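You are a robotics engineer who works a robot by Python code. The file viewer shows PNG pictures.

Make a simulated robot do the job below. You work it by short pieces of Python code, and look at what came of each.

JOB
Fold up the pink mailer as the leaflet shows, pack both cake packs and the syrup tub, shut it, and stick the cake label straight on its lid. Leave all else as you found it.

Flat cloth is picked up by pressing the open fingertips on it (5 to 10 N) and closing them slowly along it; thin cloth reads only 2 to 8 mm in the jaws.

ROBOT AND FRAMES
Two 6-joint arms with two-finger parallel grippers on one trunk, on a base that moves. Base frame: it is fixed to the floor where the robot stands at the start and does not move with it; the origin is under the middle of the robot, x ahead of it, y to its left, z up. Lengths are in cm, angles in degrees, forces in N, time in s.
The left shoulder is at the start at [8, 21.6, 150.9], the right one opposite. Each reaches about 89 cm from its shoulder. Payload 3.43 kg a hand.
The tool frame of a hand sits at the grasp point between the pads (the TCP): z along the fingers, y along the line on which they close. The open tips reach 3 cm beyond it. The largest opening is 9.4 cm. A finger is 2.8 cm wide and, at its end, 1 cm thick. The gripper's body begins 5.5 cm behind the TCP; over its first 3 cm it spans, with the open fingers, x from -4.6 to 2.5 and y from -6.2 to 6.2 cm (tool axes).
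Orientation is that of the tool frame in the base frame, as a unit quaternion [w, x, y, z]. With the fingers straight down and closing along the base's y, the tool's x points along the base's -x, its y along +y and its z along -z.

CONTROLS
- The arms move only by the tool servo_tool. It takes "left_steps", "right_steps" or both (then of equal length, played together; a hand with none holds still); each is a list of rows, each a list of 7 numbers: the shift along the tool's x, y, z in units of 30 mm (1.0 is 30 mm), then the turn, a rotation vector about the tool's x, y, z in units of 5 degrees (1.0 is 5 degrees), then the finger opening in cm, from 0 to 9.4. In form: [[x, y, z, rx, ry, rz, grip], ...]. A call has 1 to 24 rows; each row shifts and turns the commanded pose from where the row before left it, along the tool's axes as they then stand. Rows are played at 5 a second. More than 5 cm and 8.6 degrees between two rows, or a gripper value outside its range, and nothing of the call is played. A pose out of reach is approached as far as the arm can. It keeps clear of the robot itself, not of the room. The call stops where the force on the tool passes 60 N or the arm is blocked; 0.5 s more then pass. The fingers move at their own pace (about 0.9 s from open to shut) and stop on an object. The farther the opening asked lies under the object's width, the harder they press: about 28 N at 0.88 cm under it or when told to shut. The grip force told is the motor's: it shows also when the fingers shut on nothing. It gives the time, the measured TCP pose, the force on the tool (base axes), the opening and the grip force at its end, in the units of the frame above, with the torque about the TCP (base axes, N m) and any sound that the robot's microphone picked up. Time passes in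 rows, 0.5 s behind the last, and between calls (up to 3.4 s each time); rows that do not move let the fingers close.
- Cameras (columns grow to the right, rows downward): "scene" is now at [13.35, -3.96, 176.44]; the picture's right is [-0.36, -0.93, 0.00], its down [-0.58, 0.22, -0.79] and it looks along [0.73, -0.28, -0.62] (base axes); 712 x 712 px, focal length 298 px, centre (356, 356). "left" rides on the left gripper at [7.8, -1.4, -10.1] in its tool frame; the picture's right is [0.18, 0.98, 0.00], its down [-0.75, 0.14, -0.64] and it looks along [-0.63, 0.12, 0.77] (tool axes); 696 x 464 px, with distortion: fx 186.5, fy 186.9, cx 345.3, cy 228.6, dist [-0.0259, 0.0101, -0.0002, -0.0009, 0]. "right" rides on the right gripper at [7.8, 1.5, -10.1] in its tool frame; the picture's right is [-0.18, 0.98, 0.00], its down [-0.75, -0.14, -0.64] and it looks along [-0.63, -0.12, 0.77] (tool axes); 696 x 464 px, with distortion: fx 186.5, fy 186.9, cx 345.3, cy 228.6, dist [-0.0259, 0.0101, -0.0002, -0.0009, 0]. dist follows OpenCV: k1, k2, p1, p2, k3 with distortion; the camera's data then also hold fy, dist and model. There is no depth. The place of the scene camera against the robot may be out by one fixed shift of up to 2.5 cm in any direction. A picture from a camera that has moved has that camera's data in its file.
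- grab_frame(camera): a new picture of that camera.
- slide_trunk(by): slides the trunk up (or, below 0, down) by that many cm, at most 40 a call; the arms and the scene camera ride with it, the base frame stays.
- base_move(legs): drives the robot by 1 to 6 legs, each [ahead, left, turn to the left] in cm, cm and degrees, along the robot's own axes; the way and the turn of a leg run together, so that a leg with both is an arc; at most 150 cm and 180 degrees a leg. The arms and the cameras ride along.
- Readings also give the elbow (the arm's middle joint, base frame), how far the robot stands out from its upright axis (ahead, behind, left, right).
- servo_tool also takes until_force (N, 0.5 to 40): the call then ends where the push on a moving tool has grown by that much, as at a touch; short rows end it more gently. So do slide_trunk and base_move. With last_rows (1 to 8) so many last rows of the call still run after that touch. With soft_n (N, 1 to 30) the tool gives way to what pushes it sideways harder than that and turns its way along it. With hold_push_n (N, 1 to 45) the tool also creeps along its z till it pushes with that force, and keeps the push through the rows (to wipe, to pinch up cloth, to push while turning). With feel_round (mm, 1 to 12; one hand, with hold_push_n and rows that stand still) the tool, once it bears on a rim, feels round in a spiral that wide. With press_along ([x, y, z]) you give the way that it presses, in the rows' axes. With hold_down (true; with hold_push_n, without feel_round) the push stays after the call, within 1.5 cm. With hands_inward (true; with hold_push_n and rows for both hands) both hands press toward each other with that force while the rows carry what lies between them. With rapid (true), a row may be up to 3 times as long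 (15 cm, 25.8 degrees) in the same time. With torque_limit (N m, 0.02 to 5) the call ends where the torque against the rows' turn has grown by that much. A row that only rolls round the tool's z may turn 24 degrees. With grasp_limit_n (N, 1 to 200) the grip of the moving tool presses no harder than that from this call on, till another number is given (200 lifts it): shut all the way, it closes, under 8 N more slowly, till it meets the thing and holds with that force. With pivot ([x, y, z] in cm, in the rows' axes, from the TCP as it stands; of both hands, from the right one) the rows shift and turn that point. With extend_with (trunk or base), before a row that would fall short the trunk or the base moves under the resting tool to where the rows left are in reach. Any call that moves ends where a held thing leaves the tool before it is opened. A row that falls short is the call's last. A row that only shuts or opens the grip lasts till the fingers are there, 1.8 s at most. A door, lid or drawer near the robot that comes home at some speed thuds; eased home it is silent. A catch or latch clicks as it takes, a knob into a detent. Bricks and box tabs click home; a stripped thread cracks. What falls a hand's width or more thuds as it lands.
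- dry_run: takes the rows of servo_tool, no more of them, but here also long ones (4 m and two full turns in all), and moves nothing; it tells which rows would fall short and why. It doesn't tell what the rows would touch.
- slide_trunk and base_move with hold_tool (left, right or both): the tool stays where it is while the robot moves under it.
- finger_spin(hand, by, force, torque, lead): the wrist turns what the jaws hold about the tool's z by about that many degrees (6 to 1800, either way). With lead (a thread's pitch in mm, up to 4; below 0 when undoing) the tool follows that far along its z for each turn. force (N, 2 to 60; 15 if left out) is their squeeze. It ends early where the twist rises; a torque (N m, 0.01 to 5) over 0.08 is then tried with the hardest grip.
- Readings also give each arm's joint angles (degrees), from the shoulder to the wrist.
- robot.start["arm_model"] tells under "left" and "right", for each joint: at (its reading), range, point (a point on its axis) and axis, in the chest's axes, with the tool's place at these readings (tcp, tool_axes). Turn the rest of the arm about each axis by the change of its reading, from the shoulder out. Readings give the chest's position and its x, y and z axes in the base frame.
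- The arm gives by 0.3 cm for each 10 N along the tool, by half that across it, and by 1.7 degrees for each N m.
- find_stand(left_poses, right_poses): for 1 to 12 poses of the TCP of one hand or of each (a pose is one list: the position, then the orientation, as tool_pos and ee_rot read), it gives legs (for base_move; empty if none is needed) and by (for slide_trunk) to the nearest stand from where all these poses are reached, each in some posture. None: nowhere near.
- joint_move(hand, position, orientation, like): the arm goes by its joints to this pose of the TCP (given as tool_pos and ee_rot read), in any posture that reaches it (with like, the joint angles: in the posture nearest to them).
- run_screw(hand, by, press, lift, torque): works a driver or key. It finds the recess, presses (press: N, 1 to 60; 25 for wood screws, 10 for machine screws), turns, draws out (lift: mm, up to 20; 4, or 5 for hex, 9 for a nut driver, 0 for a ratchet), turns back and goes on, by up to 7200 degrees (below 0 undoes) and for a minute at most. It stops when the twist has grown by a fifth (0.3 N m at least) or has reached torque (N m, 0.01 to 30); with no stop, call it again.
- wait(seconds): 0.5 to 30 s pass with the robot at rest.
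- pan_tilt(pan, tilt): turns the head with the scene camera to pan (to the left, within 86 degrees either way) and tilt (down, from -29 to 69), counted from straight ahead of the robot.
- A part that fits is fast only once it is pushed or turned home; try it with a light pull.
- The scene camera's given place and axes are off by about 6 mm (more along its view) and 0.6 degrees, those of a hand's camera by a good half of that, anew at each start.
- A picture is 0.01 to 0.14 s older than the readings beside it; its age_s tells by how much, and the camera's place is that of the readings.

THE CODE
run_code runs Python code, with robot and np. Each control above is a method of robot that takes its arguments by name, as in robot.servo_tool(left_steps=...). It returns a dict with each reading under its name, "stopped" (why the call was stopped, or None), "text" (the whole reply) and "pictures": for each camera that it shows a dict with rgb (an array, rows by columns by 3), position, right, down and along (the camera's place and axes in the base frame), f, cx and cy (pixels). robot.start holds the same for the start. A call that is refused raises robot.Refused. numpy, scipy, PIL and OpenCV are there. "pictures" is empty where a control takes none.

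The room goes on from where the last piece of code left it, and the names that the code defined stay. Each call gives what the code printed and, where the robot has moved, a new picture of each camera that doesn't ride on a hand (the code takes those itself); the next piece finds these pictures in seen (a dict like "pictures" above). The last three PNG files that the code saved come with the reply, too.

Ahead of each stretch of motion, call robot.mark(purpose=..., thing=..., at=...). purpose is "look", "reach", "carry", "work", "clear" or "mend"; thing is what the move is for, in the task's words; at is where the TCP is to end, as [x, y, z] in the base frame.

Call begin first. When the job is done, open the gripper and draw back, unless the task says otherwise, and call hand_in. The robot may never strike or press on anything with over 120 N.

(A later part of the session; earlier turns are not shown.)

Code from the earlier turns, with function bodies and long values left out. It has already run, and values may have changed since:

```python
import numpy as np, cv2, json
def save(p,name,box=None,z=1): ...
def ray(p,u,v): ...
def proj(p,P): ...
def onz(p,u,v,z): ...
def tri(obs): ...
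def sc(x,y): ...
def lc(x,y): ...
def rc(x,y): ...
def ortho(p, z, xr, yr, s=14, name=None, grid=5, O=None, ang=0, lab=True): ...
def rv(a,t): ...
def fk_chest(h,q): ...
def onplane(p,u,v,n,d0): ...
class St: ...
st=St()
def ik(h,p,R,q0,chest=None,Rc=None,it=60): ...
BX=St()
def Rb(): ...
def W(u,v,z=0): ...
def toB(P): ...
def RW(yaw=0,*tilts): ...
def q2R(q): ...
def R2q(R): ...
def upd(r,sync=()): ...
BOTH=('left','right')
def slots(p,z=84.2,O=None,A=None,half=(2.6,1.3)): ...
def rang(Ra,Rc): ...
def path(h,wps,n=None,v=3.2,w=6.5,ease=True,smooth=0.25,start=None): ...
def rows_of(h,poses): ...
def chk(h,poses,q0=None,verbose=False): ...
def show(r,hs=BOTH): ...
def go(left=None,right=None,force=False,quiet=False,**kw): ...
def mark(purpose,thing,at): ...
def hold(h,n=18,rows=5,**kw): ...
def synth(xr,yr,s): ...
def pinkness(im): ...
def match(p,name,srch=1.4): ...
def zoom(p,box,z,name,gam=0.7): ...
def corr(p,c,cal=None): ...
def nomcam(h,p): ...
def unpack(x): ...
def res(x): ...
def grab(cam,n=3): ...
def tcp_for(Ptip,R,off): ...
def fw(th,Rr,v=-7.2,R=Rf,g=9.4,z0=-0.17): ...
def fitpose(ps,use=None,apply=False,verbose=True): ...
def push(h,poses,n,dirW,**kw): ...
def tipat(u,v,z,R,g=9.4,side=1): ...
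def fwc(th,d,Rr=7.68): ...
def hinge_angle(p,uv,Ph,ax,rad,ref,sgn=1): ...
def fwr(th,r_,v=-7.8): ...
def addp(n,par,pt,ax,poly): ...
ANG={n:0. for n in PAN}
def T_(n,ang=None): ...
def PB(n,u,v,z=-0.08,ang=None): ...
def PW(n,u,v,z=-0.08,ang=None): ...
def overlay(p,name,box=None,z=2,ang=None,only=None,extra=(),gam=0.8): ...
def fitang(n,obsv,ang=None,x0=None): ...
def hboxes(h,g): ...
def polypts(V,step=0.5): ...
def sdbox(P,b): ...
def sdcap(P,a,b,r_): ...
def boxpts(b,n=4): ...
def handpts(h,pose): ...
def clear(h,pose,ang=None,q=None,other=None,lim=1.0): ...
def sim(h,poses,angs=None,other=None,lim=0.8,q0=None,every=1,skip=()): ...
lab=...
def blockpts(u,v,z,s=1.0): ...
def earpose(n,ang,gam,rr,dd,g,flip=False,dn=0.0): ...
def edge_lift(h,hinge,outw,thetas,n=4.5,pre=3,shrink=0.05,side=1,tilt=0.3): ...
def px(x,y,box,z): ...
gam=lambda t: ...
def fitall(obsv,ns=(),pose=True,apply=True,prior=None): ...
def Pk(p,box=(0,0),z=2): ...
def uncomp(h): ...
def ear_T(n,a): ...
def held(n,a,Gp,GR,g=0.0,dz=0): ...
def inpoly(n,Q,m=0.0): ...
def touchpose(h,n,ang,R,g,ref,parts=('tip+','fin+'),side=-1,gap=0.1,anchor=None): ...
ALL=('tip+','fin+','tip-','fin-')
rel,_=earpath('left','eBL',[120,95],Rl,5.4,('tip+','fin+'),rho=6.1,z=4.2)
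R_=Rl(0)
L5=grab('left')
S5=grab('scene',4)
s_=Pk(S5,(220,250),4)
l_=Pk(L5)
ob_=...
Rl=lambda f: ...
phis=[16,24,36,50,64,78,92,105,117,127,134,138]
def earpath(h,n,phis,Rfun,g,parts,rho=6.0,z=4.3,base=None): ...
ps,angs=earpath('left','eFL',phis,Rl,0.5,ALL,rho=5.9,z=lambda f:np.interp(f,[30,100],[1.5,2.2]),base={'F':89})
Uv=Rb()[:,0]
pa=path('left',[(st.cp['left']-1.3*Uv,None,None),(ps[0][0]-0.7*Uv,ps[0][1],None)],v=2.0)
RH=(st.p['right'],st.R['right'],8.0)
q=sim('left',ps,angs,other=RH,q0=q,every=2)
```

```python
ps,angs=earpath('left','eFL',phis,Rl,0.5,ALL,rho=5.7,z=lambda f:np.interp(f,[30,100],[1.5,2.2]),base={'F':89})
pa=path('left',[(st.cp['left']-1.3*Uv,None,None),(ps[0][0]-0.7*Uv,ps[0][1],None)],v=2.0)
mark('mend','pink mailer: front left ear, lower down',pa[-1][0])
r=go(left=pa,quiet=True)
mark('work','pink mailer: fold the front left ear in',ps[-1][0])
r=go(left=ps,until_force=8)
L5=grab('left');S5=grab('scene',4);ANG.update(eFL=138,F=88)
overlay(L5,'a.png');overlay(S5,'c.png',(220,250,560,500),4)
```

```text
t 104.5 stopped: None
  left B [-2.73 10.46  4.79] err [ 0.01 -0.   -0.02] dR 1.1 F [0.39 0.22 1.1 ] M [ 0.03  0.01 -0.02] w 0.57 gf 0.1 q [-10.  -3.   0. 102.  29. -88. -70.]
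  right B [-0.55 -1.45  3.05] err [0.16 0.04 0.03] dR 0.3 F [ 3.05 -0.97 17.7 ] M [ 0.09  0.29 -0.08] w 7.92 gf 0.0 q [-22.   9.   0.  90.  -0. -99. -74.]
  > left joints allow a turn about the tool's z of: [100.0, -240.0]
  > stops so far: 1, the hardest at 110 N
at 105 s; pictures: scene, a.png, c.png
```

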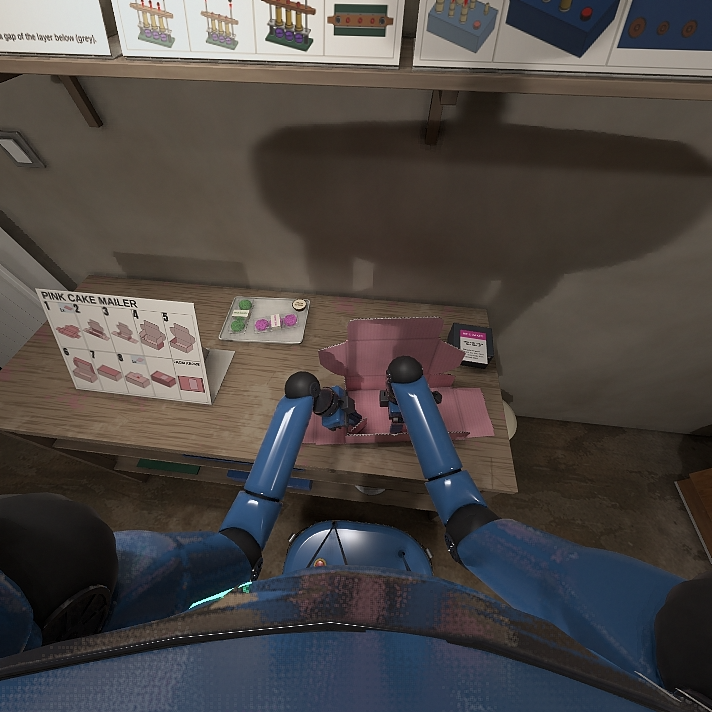

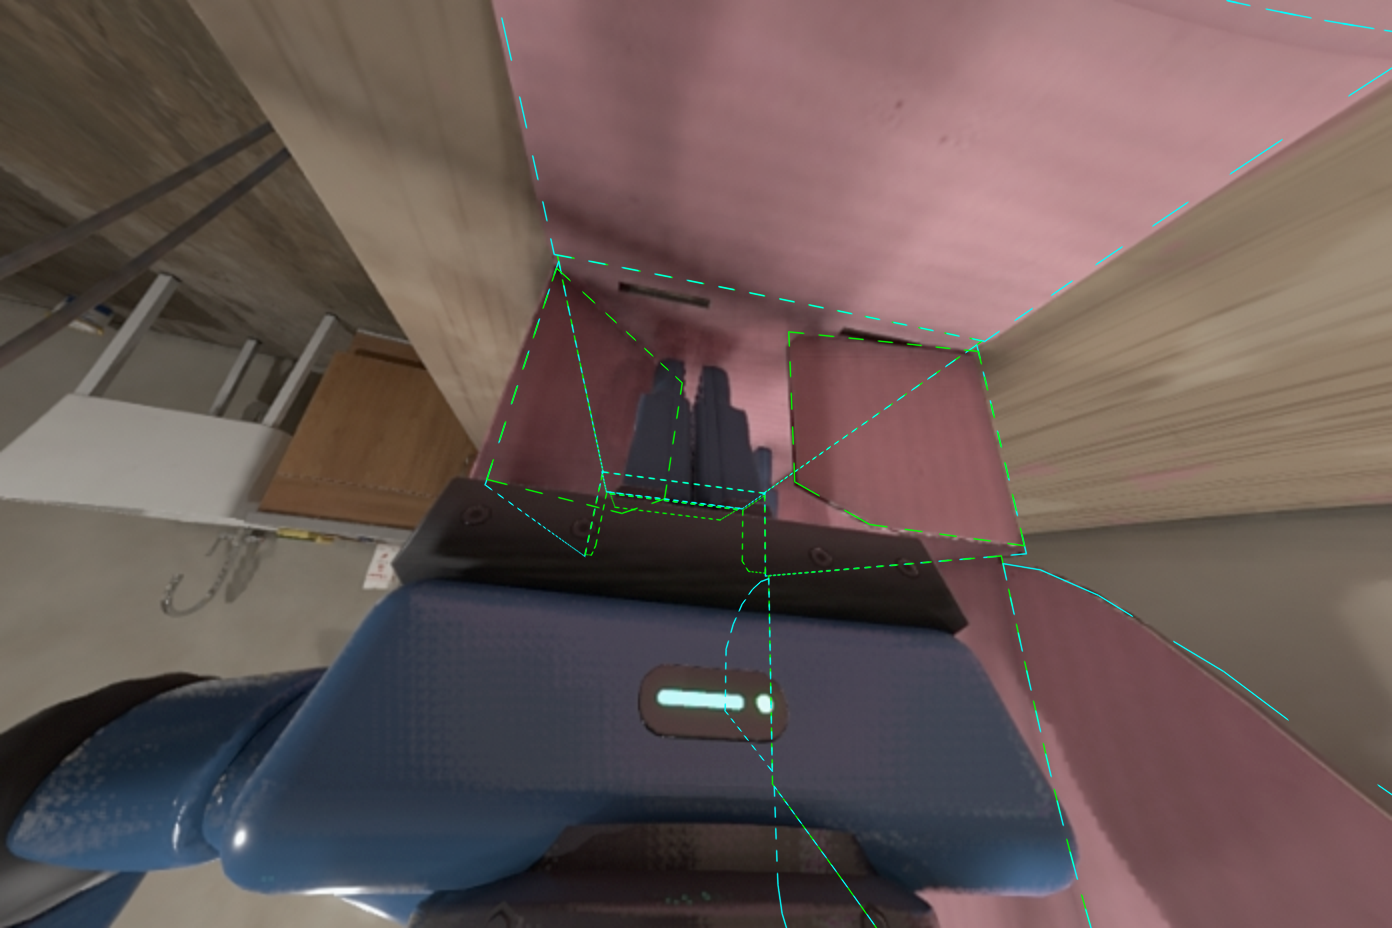

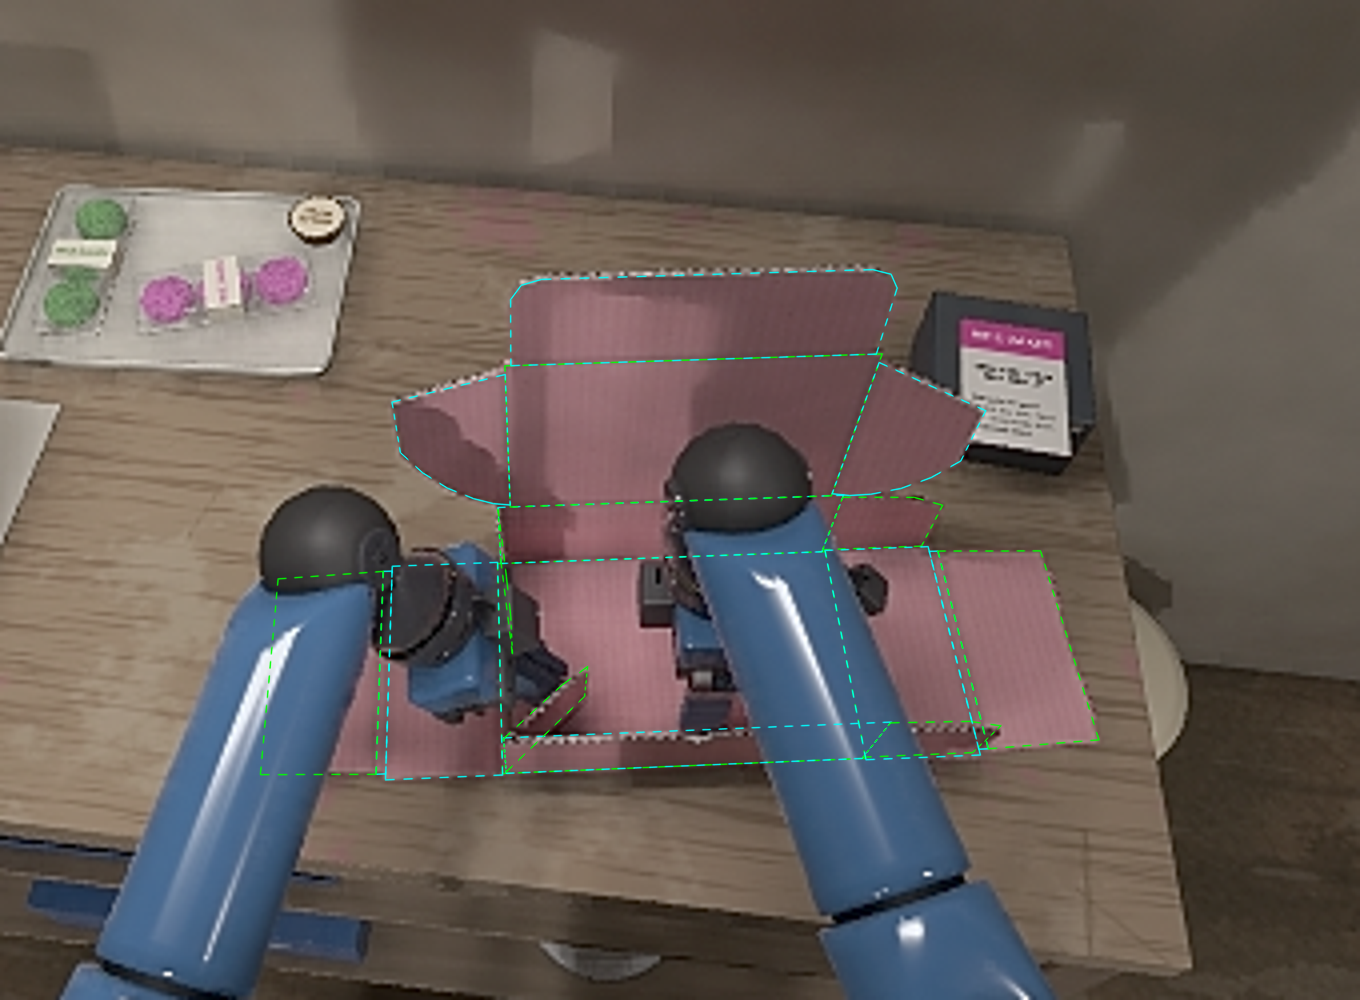

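```python
ANG.update(F=87,eFL=92)
print([toB(x).round(1) for x,e in lab])
upd(st.r,BOTH); uncomp('right')
R0l=RW(-90)
pL=path('left',[(ps[8][0],ps[8][1],0.5),(ps[5][0],ps[5][1],0.5),(W(-1.6,16,11.3),RW(-90,('u',-15)),2),(W(-0.6,10,12),RW(-90,('u',-3)),6),(W(-0.3,7,10.5),R0l,8),(W(-0.3,7,3.2),R0l,8)],n=21,smooth=0.35)
Rr_=lambda f: RW(90,('u',np.interp(f,[0,60],[42,30])),('v',np.interp(f,[0,20,90],[0,6,0])))
gR=lambda f: float(np.interp(f,[0,20,70],[8.4,8,5.5]))
phis=[0,8,20,34,48,62,76,90,104,117,127,134,138]
angs=[{'eBR':f} for f in phis]
ps=[touchpose('right','eBR',a,Rr_(f),gR(f),(7.85+np.interp(f,[30,100],[1.6,2.2]),-17.8),('tip-','fin-')) for a,f in zip(angs,phis)]
Uv,Vv=Rb()[:,0],Rb()[:,1]
e0=ps[0][0]+0.5*Uv
pR=path('right',[(W(-0.7,-2.5,4.3),RW(90),7.6),(W(-0.9,-16,4.4),RW(90,('u',8)),7.8),(W(-0.3,-23.5,4.4),RW(90,('u',34)),8.4),(W(toB(e0)[0],-24.6,4.3),ps[0][1],8.4),(e0,ps[0][1],8.4)],n=18,smooth=0.3)
pR=[(st.cp['right'],st.cR['right'],8.0)]*3+pR
aL=[{'eFL':f} for f in (138,130,118,105,92)]
sim('left',pL,aL,other=pR,every=2);print();q=sim('right',pR,other=pL,every=2);print();sim('right',ps,angs,q0=q,other=pL[-1],every=2);
```

```text
[array([ 11.1, -29.4,   6.9]), array([ 12.7, -21.8,   7.2]), array([ 23.4, -24. ,   7.6]), array([ 20.8, -31.9,   7.5])]
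0 [-2.6 10.8  4.8] q [ -9  -3 102  29 -88 -71] dq0  {'tip-/eFL': 0.48}
2 [-2.3 13.4  4.8] q [ -5  -4 103  29 -91 -75] dq2  {}
4 [-2.6 15.9  5.2] q [ -2  -6 106  27 -92 -78] dq1  {}
6 [-2.2 16.1  8. ] q [  -5   -3  110   21 -100  -72] dq4  {}
8 [-1.7 15.7 10.8] q [  -9    0  113   16 -108  -68] dq3  {}
10 [-1.1 13.2 11.6] q [ -15    4  111    9 -111  -63] dq3  {}
12 [-0.7 10.2 11.8] q [ -22    8  106    3 -113  -59] dq3  {}
14 [-0.4  7.6 10.6] q [ -26   11  100    0 -111  -56] dq3  {}
16 [-0.3  7.   7.9] q [ -27   11   95    0 -107  -55] dq2  {}
18 [-0.3  7.   4.8] q [ -27   10   91    0 -101  -55] dq2  {}
20 [-0.3  7.   3.2] q [-27  10  88   0 -98 -55] dq0  {'tip+/base': 0.2, 'tip-/base': 0.2, 'tip+/table': 0.4, 'tip-/table': 0.4}

0 [-0.6 -1.4  2.2] q [-22   9  88   0 -97 -74] dq1  {'tip+/base': -0.54, 'tip-/base': -0.39, 'tip+/table': -0.61, 'tip-/table': -0.6}
2 [-0.6 -1.4  2.2] q [-22   9  88   0 -97 -74] dq0  {'tip+/base': -0.54, 'tip-/base': -0.39, 'tip+/table': -0.61, 'tip-/table': -0.6}
4 [-0.7 -2.7  4. ] q [ -20    8   92    0 -100  -77] dq2  {}
6 [-0.8 -7.3  4.3] q [ -12    7   94    3 -101  -85] dq4  {}
8 [ -0.8 -12.1   4.4] q [  -4    7   95    6 -102  -92] dq4  {}
10 [ -0.9 -16.5   4.4] q [   4    8   93   10 -103 -100] dq4  {}
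12 [ -0.6 -19.3   4.4] q [  12   11   87   19 -104 -106] dq4  {}
14 [ -0.4 -22.2   4.4] q [  19   15   79   27 -106 -112] dq4  {}
16 [  2.1 -24.1   4.3] q [  23   24   63   34 -105 -117] dq9  {}
18 [  4.4 -22.2   4. ] q [  21   28   54   37 -102 -117] dq2  {'tip-/eBR': 0.59, 'fin-/label': 0.64, 'body/label': 0.57}
20 [  4.4 -19.8   3.7] q [  18   26   57   38 -101 -114] dq0  {'tip-/eBR': 0.56, 'fin-/eBR': 0.51, 'tip+/OR': 0.59, 'fin-/label': 0.71, 'body/label': 0.64, 'tip+/table': 0.76, 'tip-/table': 0.76}

0 [  3.9 -19.8   3.7] q [  18   25   59   38 -102 -114] dq1  {'tip-/eBR': 0.07, 'fin-/eBR': 0.01, 'tip+/OR': 0.59, 'tip-/OR': 0.59, 'tip+/table': 0.76, 'tip-/table': 0.76}
2 [  2.5 -19.6   4.4] q [  17   23   63   33 -107 -108] dq3  {'tip-/eBR': 0.16, 'fin-/eBR': 0.79, 'tip-/OR': 0.71}
4 [  0.9 -18.4   4.6] q [  15   17   75   30 -107 -106] dq5  {'tip-/eBR': 0.07}
6 [ -0.5 -16.3   4.8] q [  12   12   84   29 -106 -104] dq3  {'tip-/eBR': 0.21}
8 [ -1.3 -13.4   4.9] q [   9    9   88   30 -105 -101] dq1  {'tip-/eBR': 0.18}
10 [ -0.7 -11.1   4.9] q [   6    9   89   30 -103  -98] dq1  {'tip-/eBR': 0.11}
12 [ -0.1 -10.    4.9] q [   4    9   88   30 -102  -97] dq0  {'tip-/eBR': 0.23, 'fin-/eBR': 0.63}
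at 105 s; pictures: none, as the robot has not moved
```

```python
mark('reach','pink mailer: base panel (left hand) and back right ear (right hand)',pR[-1][0])
r=go(pL,pR)
r=hold('left',20,3)
L5=grab('left');R5=grab('right');S5=grab('scene',4)
overlay(L5,'a.png');overlay(R5,'b.png');overlay(S5,'c.png',(220,250,560,500),4)
```

```text
t 109.9 stopped: None
  left B [-0.18  6.84  3.25] err [ 0.12 -0.16  0.05] dR 0.5 F [-0.41  0.18 -0.4 ] M [-0.02 -0.03 -0.01] w 8.05 gf 0.0 q [-28.  10.   0.  88.  -0. -99. -55.]
  right B [  4.44 -19.86   3.78] err [ 0.01 -0.05  0.06] dR 0.5 F [-0.88 -0.44 -0.3 ] M [-0.01 -0.   -0.01] w 8.42 gf 0.0 q [  18.   26.    0.   57.   38. -102. -114.]
  > left joints allow a turn about the tool's z of: [110.0, -220.0]
  > right joints allow a turn about the tool's z of: [280.0, -50.0]
  > stops so far: 1, the hardest at 110 N
t 110.7 stopped: None
  left B [-0.12  6.78  3.1 ] err [0. 0. 0.] dR 0.0 F [-3.27  3.76 20.1 ] M [ 0.03  0.13 -0.05] w 8.05 gf 0.1 q [-28.  11.   0.  87.  -0. -98. -55.]
  right B [  4.25 -19.72   3.73] err [-0.18  0.09  0.01] dR 0.4 F [ 0.26  0.81 -0.1 ] M [-0.01  0.01  0.03] w 8.42 gf 0.0 q [  18.   26.    0.   57.   38. -102. -114.]
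  > left joints allow a turn about the tool's z of: [110.0, -220.0]
  > stops so far: 1, the hardest at 110 N
at 111 s; pictures: scene, a.png, b.png, c.png
```

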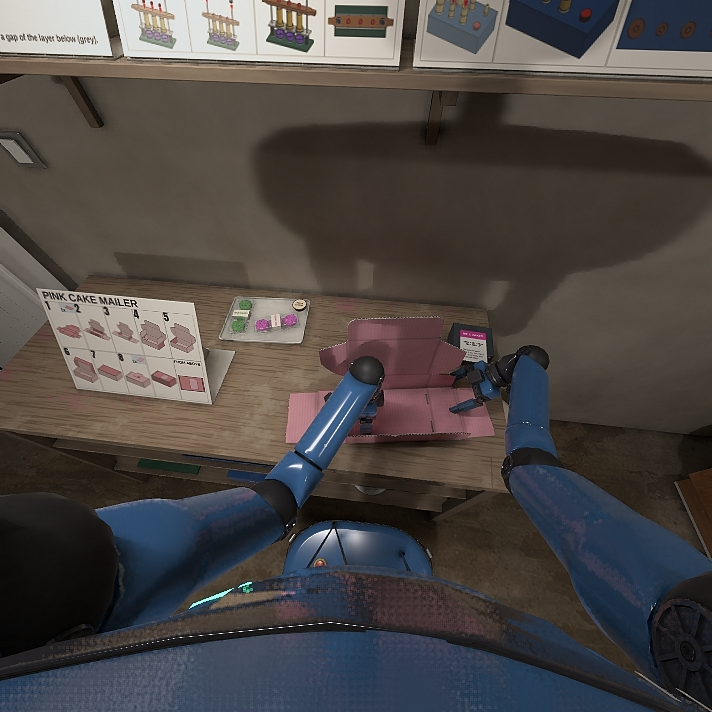

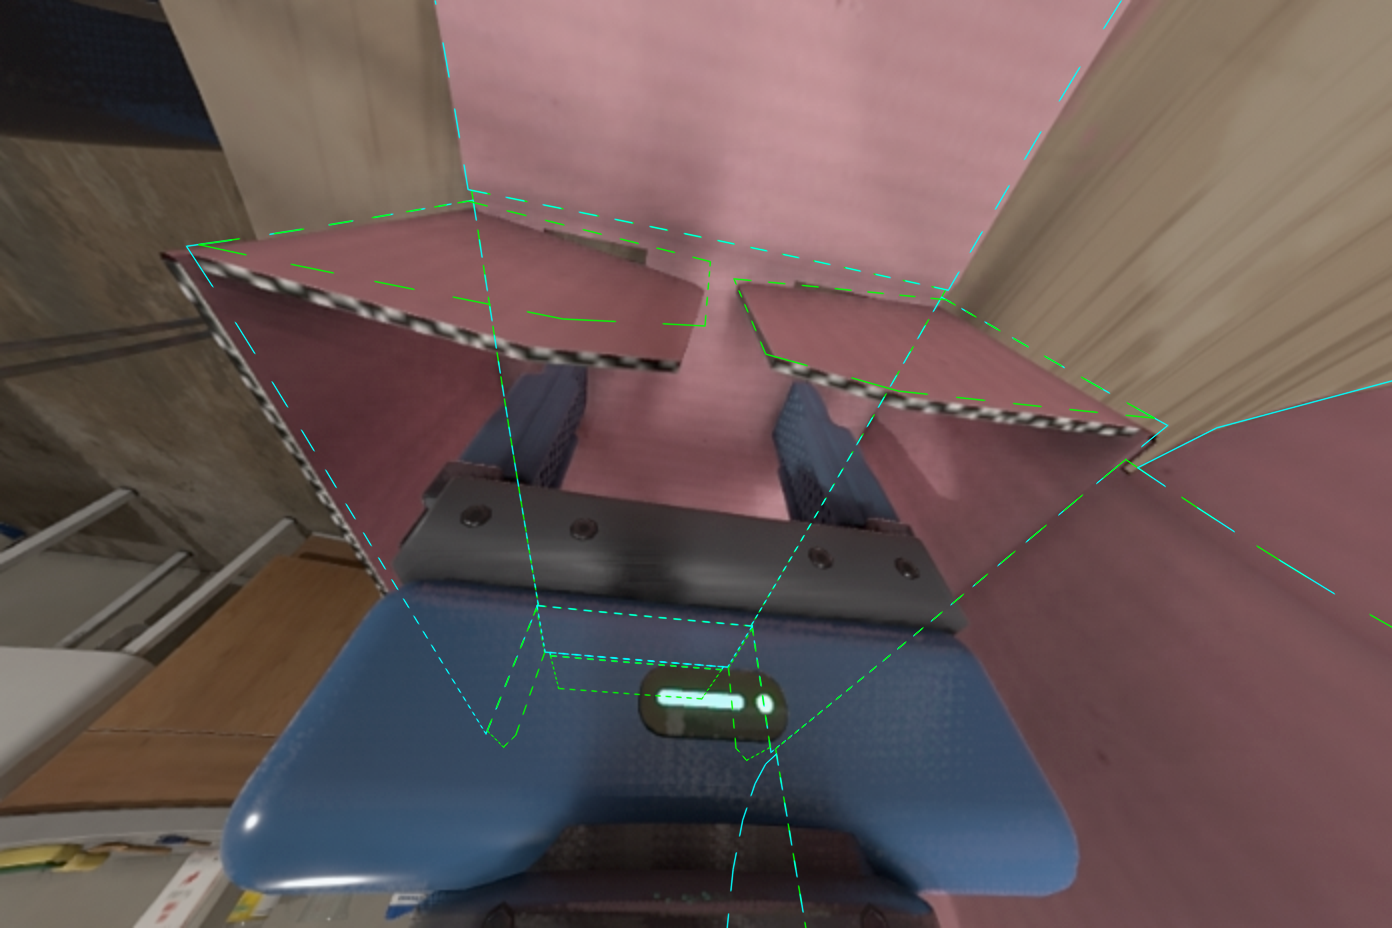

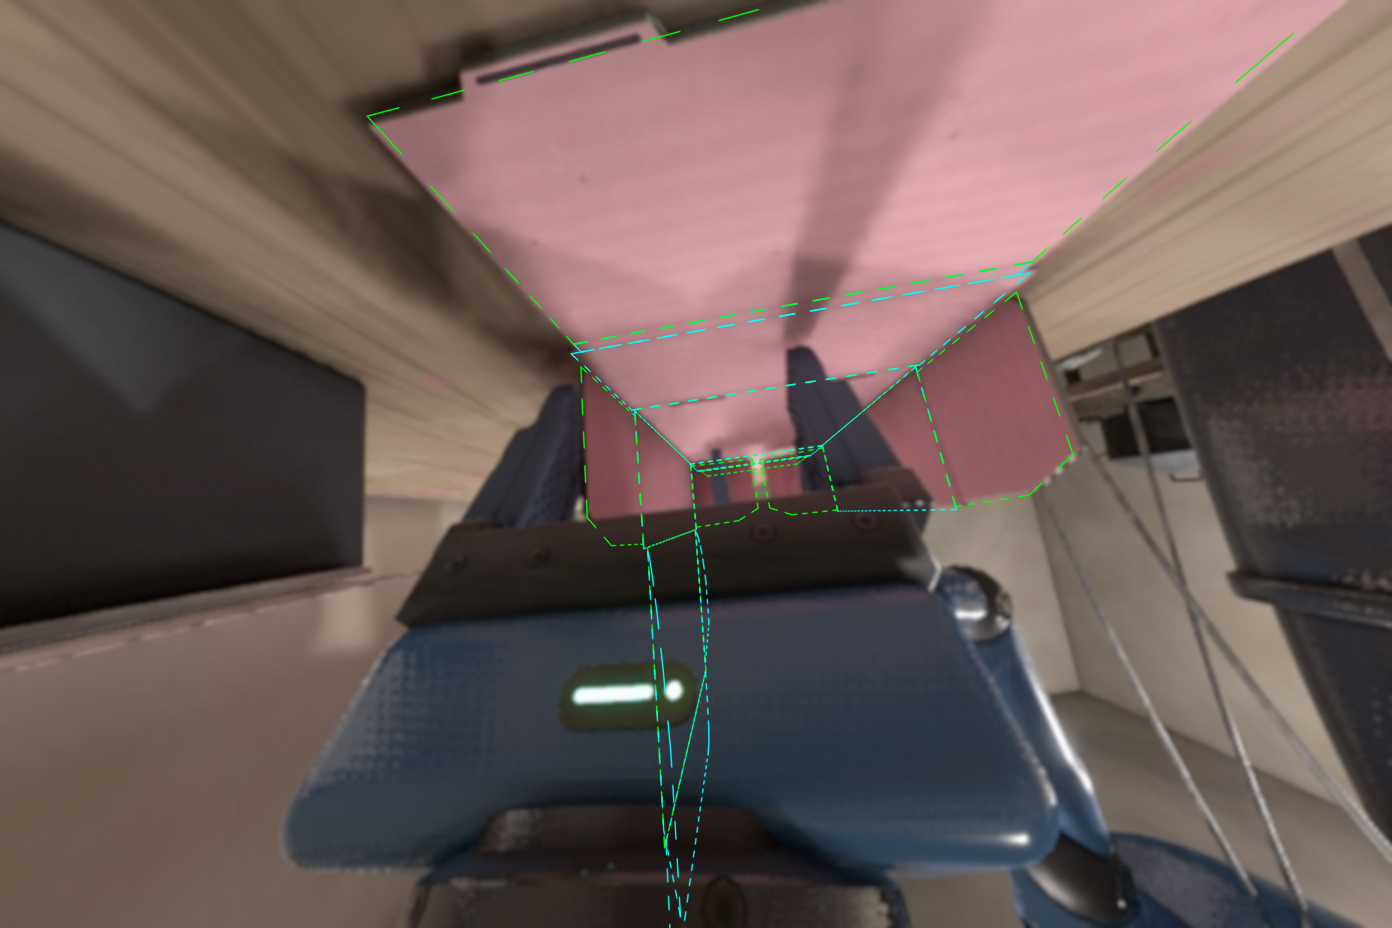

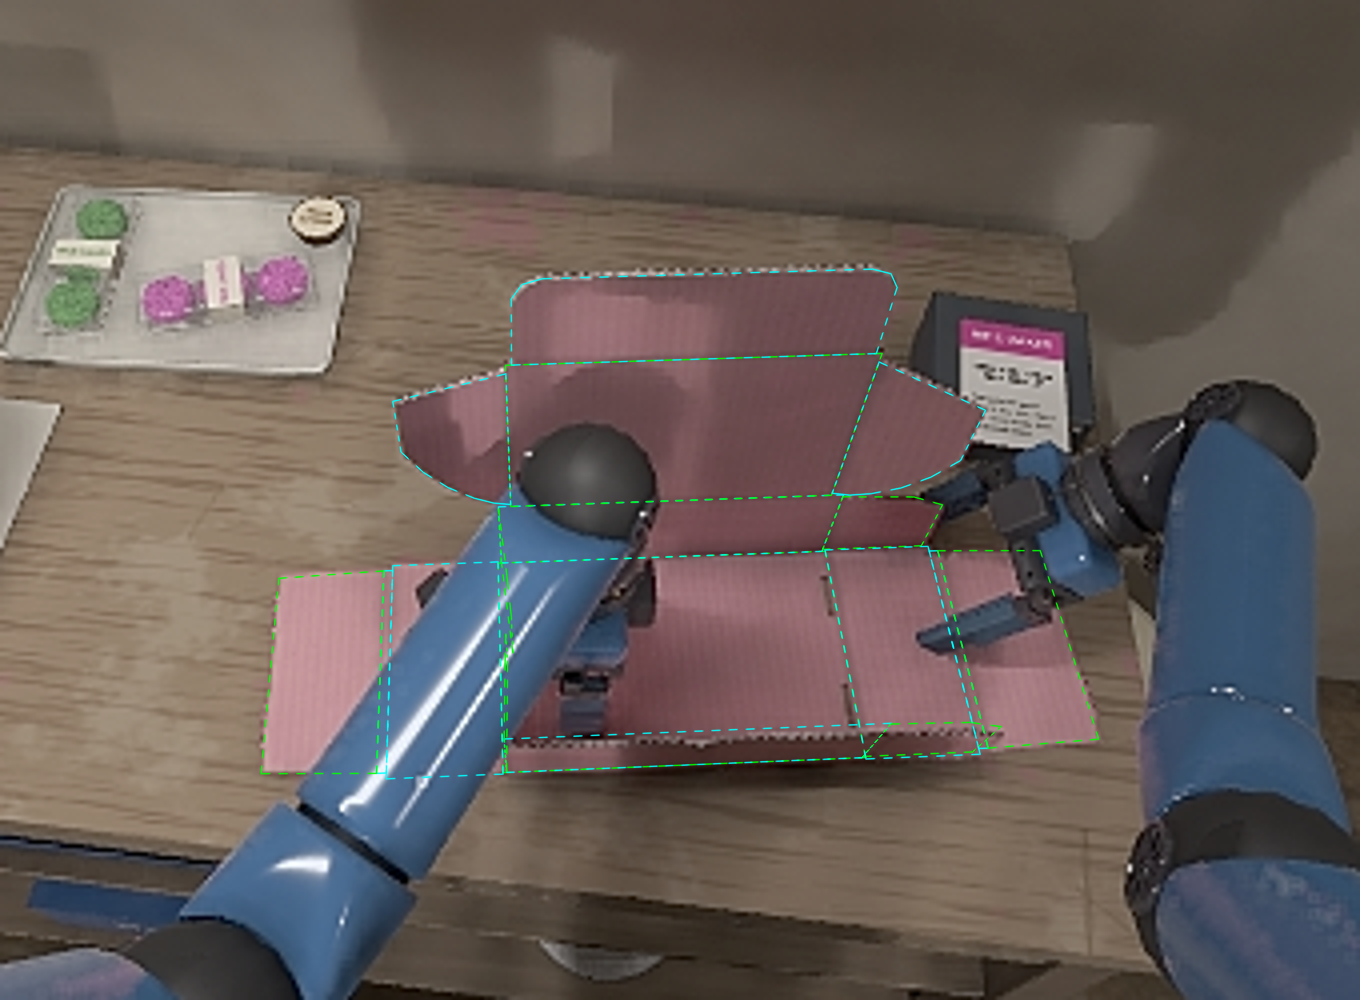

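```python
l_=Pk(L5)
fitall([l_(680,367,'eFL',(-13.9,19.45)),l_(505,352,'eFL',(-15.1,17.1)),l_(163,255,'F',(-15.6,12)),l_(771,363,'eBL',(13.9,19.45)),l_(893,398,'eBL',(15.1,17.1)),l_(1128,468,'lid',(15.7,11.15))],['F','eFL','eBL','B'],pose=False)
upd(st.r,('right',))
phis=[0,8,20,34,48,62,76,90,104,117,127,133,136]
angs=[{'eBR':f} for f in phis]
ps=[touchpose('right','eBR',a,Rr_(f),gR(f),(7.85+np.interp(f,[30,100],[1.6,2.2]),-17.8),('tip-','fin-')) for a,f in zip(angs,phis)]
mark('work','pink mailer: fold the back right ear in',ps[-1][0])
r=go(right=ps,until_force=8)
R5=grab('right');S5=grab('scene',4);ANG.update(eBR=136)
overlay(R5,'a.png');overlay(S5,'c.png',(220,250,560,500),4)
```

```text
pose [0. 0. 0.] {'F': 82.8, 'eFL': 97.7, 'eBL': 96.4, 'B': 87.7} res [-2.  -0.2  0.   2.2  0.3 -1.2 -0.8  2.2  0.2 -1.  -0.3 -0.2  0.8  0.4
  0.4 -0.2  1.2 -1. ]
t 117.0 stopped: None
  left B [-0.12  6.78  3.09] err [ 0.    0.   -0.01] dR 0.1 F [-1.69  4.33 20.3 ] M [ 0.02  0.18 -0.01] w 8.05 gf 0.2 q [-28.  11.   0.  87.  -0. -98. -55.]
  right B [ -0.14 -10.36   5.09] err [ 0.07 -0.16  0.17] dR 0.3 F [-0.8   0.06  1.1 ] M [-0.02 -0.02  0.03] w 5.49 gf 0.1 q [   5.    9.    0.   88.   30. -102.  -98.]
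  > right joints allow a turn about the tool's z of: [270.0, -70.0]
  > stops so far: 1, the hardest at 110 N
at 117 s; pictures: scene, a.png, c.png
```

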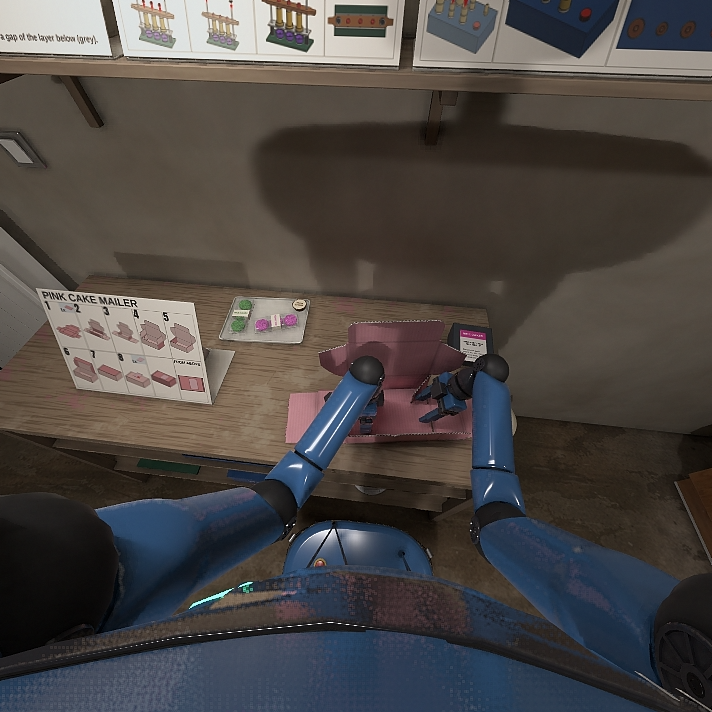

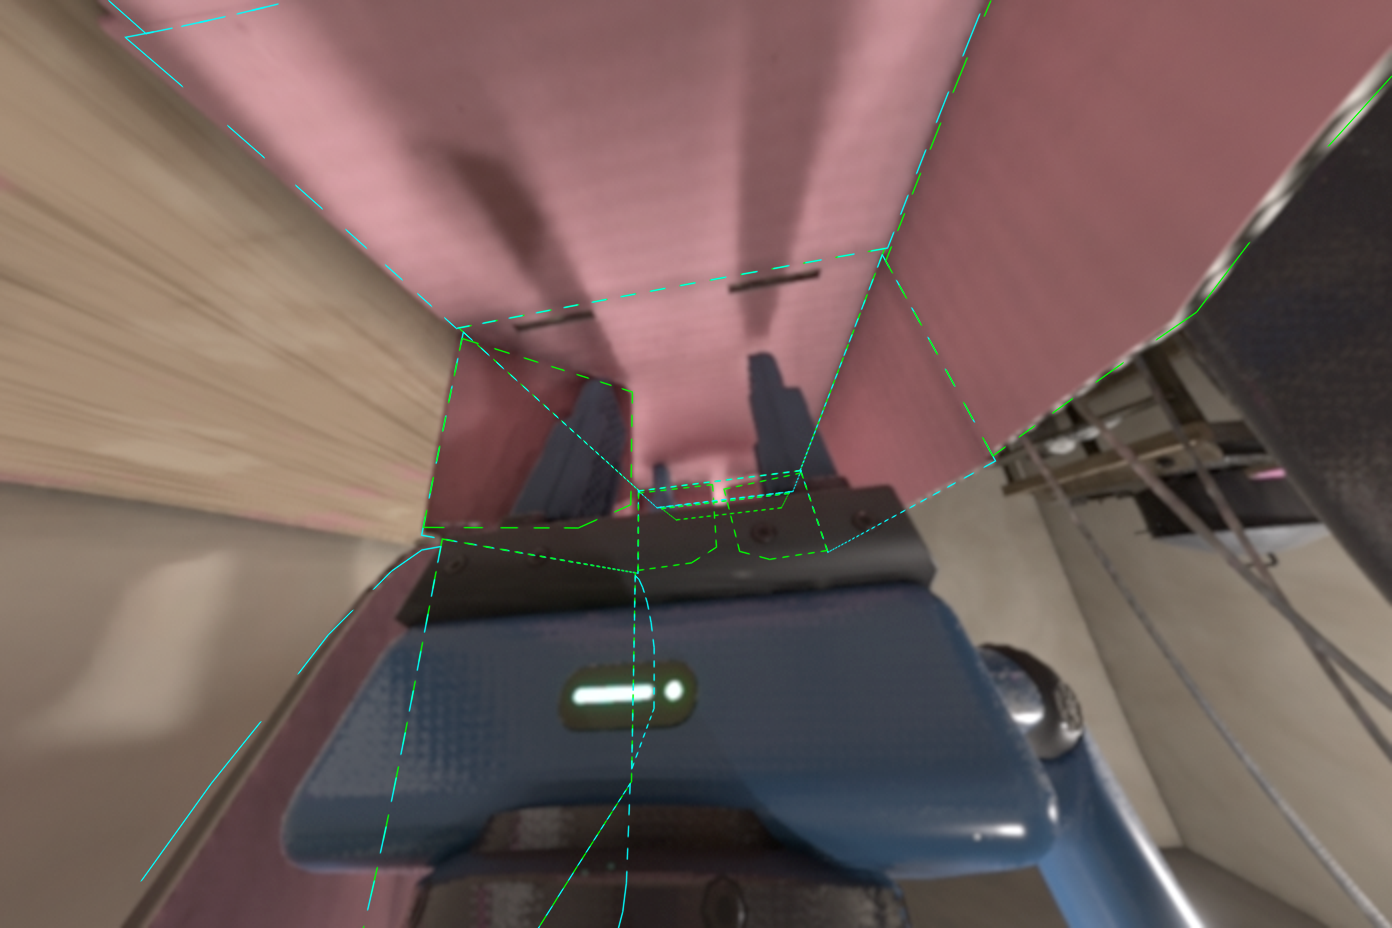

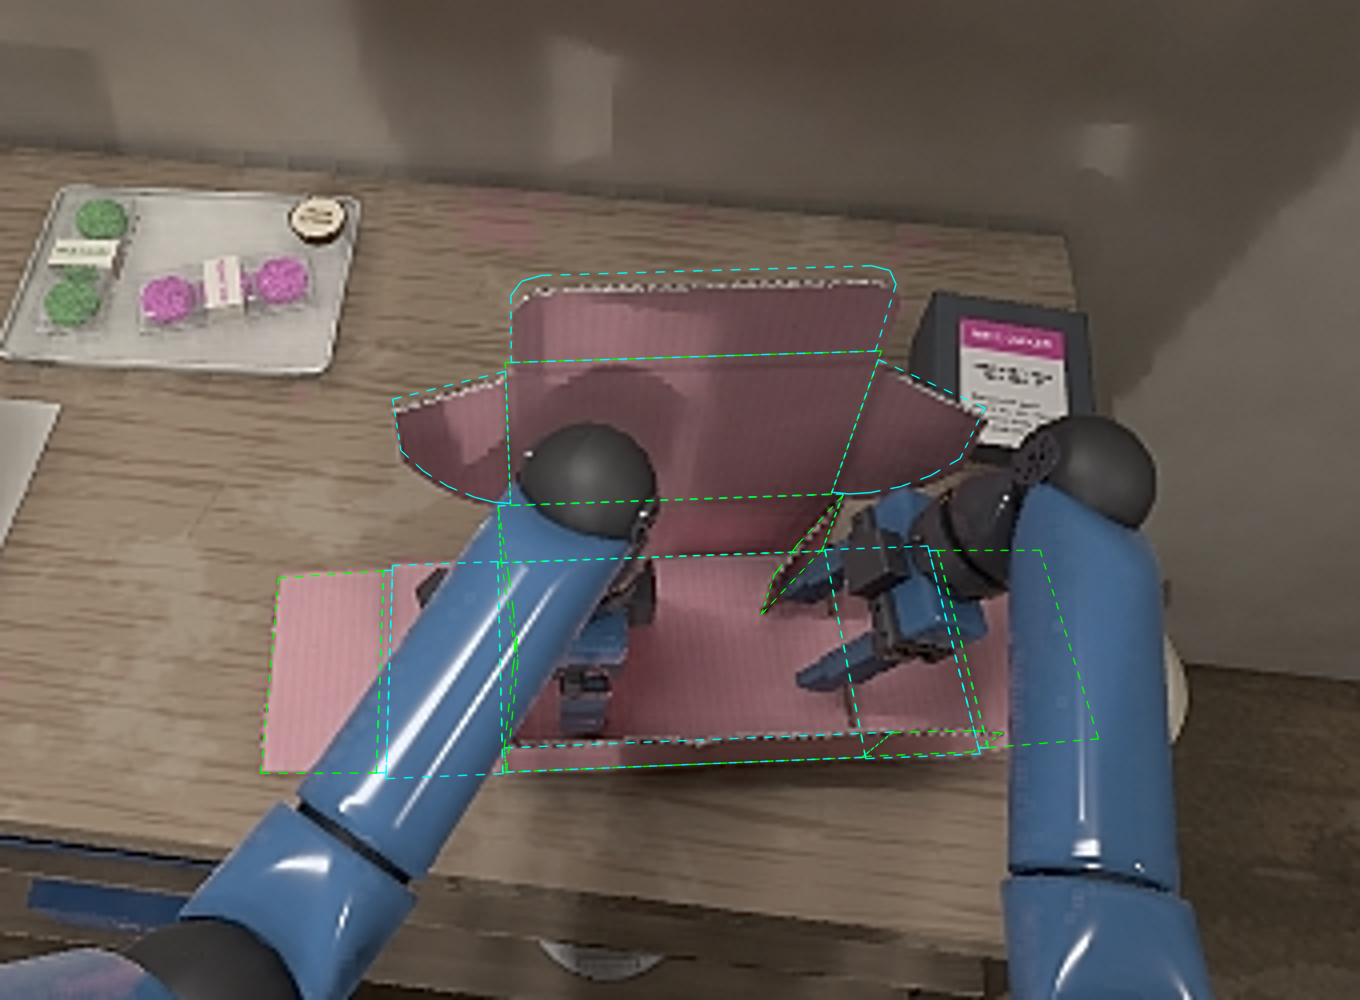

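```python
ANG.update(F=84,eBR=92,B=88)
rel=[ps[9],ps[6]]
Rr_=lambda f: RW(90,('u',np.interp(f,[20,90],[22,30])),('v',-np.interp(f,[20,90],[16,0])))
phis=[0,8,20,34,48,62,76,90,104,116,125,131,134]
ps,angs=earpath('right','eFR',phis,Rr_,0.5,ALL,rho=5.7,z=lambda f:np.interp(f,[30,100],[1.5,2.2]),base={'F':86})
e0=ps[0][0]-0.6*Uv; print(toB(e0))
pa=path('right',rel+[(W(-2,-20,5.2),RW(90,('u',28)),1.5),(W(-6,-23.6,5.0),RW(90,('u',25),('v',-8)),0.5),(W(-11,-23.4,4.6),ps[0][1],0.5),(e0,ps[0][1],0.5)],v=2.6)
LH=(st.p['left'],st.R['left'],8.0)
q=sim('right',pa,[{'eBR':f} for f in (136,120,100,92)],other=LH);q=sim('right',ps,angs,other=LH,q0=q,every=2);
print(robot.dry_run(right_steps=rows_of('right',pa+ps[:8]))['text'])
```

```text
[-10.7  -18.82   3.99]
0 [ -0.5 -10.8   4.9] q [   5    9   88   30 -103  -98] dq0  {'tip-/eBR': 0.62}
1 [ -1.  -12.6   4.9] q [   8    9   88   30 -104 -100] dq2  {'tip-/eBR': 0.73}
2 [ -0.7 -15.1   4.8] q [  11   11   85   29 -105 -103] dq3  {}
3 [ -1.  -17.5   4.9] q [  14   12   84   28 -107 -106] dq2  {}
4 [ -2.  -19.7   5.2] q [  17   11   86   27 -108 -109] dq2  {}
5 [ -3.7 -21.5   5.1] q [  20    8   90   26 -107 -113] dq4  {}
6 [ -5.6 -23.2   5. ] q [  24    5   95   26 -106 -117] dq4  {}
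7 [ -8.  -23.5   4.8] q [  27    0  100   26 -104 -121] dq5  {}
8 [-10.4 -23.3   4.6] q [  30   -6  105   27 -101 -126] dq5  {}
9 [-10.9 -21.3   4.3] q [  27   -9  108   27  -98 -124] dq2  {}
10 [-10.7 -19.5   4.1] q [  24  -10  108   27  -97 -121] dq3  {'tip-/eFR': 0.62, 'fin-/eFR': 0.58, 'tip+/table': 0.77}
11 [-10.7 -18.8   4. ] q [  23  -11  109   27  -96 -121] dq1  {'tip-/eFR': 0.59, 'fin-/eFR': 0.51, 'tip+/table': 0.68}
0 [-10.1 -18.8   4. ] q [  23  -10  108   27  -96 -120] dq0  {'tip-/eFR': 0.04, 'fin-/eFR': 0.05, 'tip+/table': 0.68}
2 [ -8.2 -19.    4.1] q [  21   -7  106   27  -95 -119] dq1  {'tip-/eFR': 0.16, 'fin-/eFR': 0.4, 'tip+/OR': 0.73}
4 [ -5.4 -18.4   4.5] q [  18    0   99   27 -101 -113] dq3  {'tip-/eFR': 0.28, 'fin-/eFR': 0.67}
6 [ -3.  -16.3   4.9] q [  14    6   92   28 -105 -107] dq3  {'tip+/eFR': 0.41, 'tip-/eFR': 0.13}
8 [ -2.1 -13.6   5.1] q [  10    8   90   30 -105 -101] dq1  {'tip+/eFR': 0.25, 'tip-/eFR': 0.46}
10 [ -2.3 -11.7   5.1] q [   7    7   91   30 -104  -99] dq1  {'tip+/eFR': 0.2}
12 [ -2.7 -10.8   5.1] q [   6    6   92   30 -104  -98] dq0  {'tip+/eFR': 0.28, 'fin+/eFR': 0.75}
every row is in reach
at 117 s; pictures: scene
```

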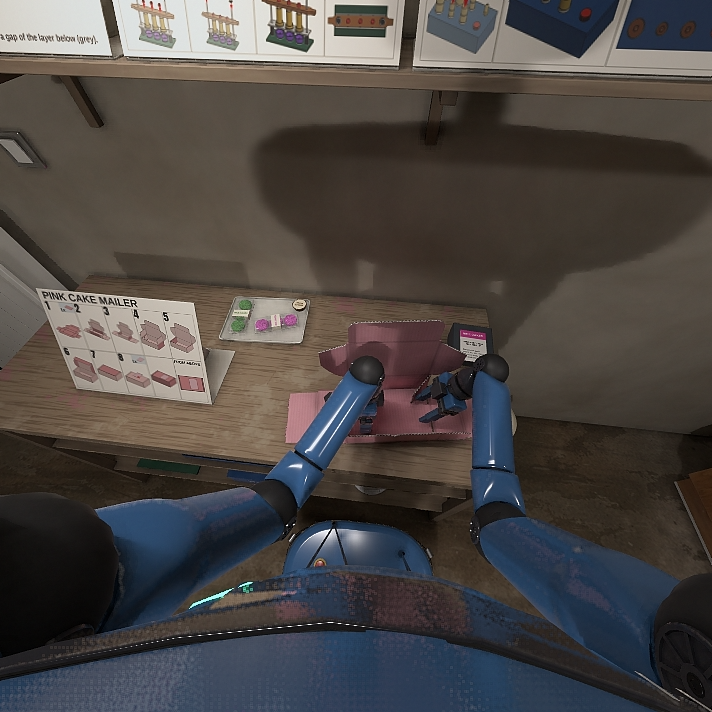

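```python
mark('reach','pink mailer: front right ear',pa[-1][0])
r=go(right=pa)
R5=grab('right');overlay(R5,'b.png')
assert not r['stopped'] and np.linalg.norm(st.f['right'])<3
mark('work','pink mailer: fold the front right ear in',ps[-1][0])
r=go(right=ps,until_force=8)
R5=grab('right');S5=grab('scene',4);ANG.update(eFR=134)
overlay(R5,'a.png');overlay(S5,'c.png',(220,250,560,500),4)
```

```text
t 119.8 stopped: None
  left B [-0.11  6.78  3.09] err [ 0.01 -0.01 -0.01] dR 0.1 F [-2.66  3.49 20.6 ] M [ 0.03  0.17 -0.04] w 8.05 gf 0.2 q [-28.  11.   0.  87.  -0. -98. -55.]
  right B [-10.52 -18.9    4.17] err [ 0.18 -0.07  0.18] dR 0.3 F [-0.45 -1.12 -0.1 ] M [-0.04  0.01  0.02] w 0.5 gf 0.1 q [  23.  -10.    0.  109.   27.  -96. -121.]
  > right joints allow a turn about the tool's z of: [290.0, -50.0]
  > stops so far: 1, the hardest at 110 N
t 126.1 stopped: None
  left B [-0.11  6.78  3.09] err [ 0.01 -0.01 -0.01] dR 0.1 F [-2.35  3.4  20.7 ] M [ 0.04  0.18 -0.01] w 8.05 gf 0.0 q [-28.  11.   0.  87.  -0. -98. -55.]
  right B [ -2.36 -10.99   5.23] err [ 0.33 -0.18  0.15] dR 0.2 F [-0.4  -2.32 -0.2 ] M [-0.01  0.05  0.01] w 0.5 gf 0.1 q [   6.    6.    0.   92.   30. -104.  -98.]
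  > right joints allow a turn about the tool's z of: [270.0, -70.0]
  > stops so far: 1, the hardest at 110 N
at 126 s; pictures: scene, b.png, a.png, c.png
```

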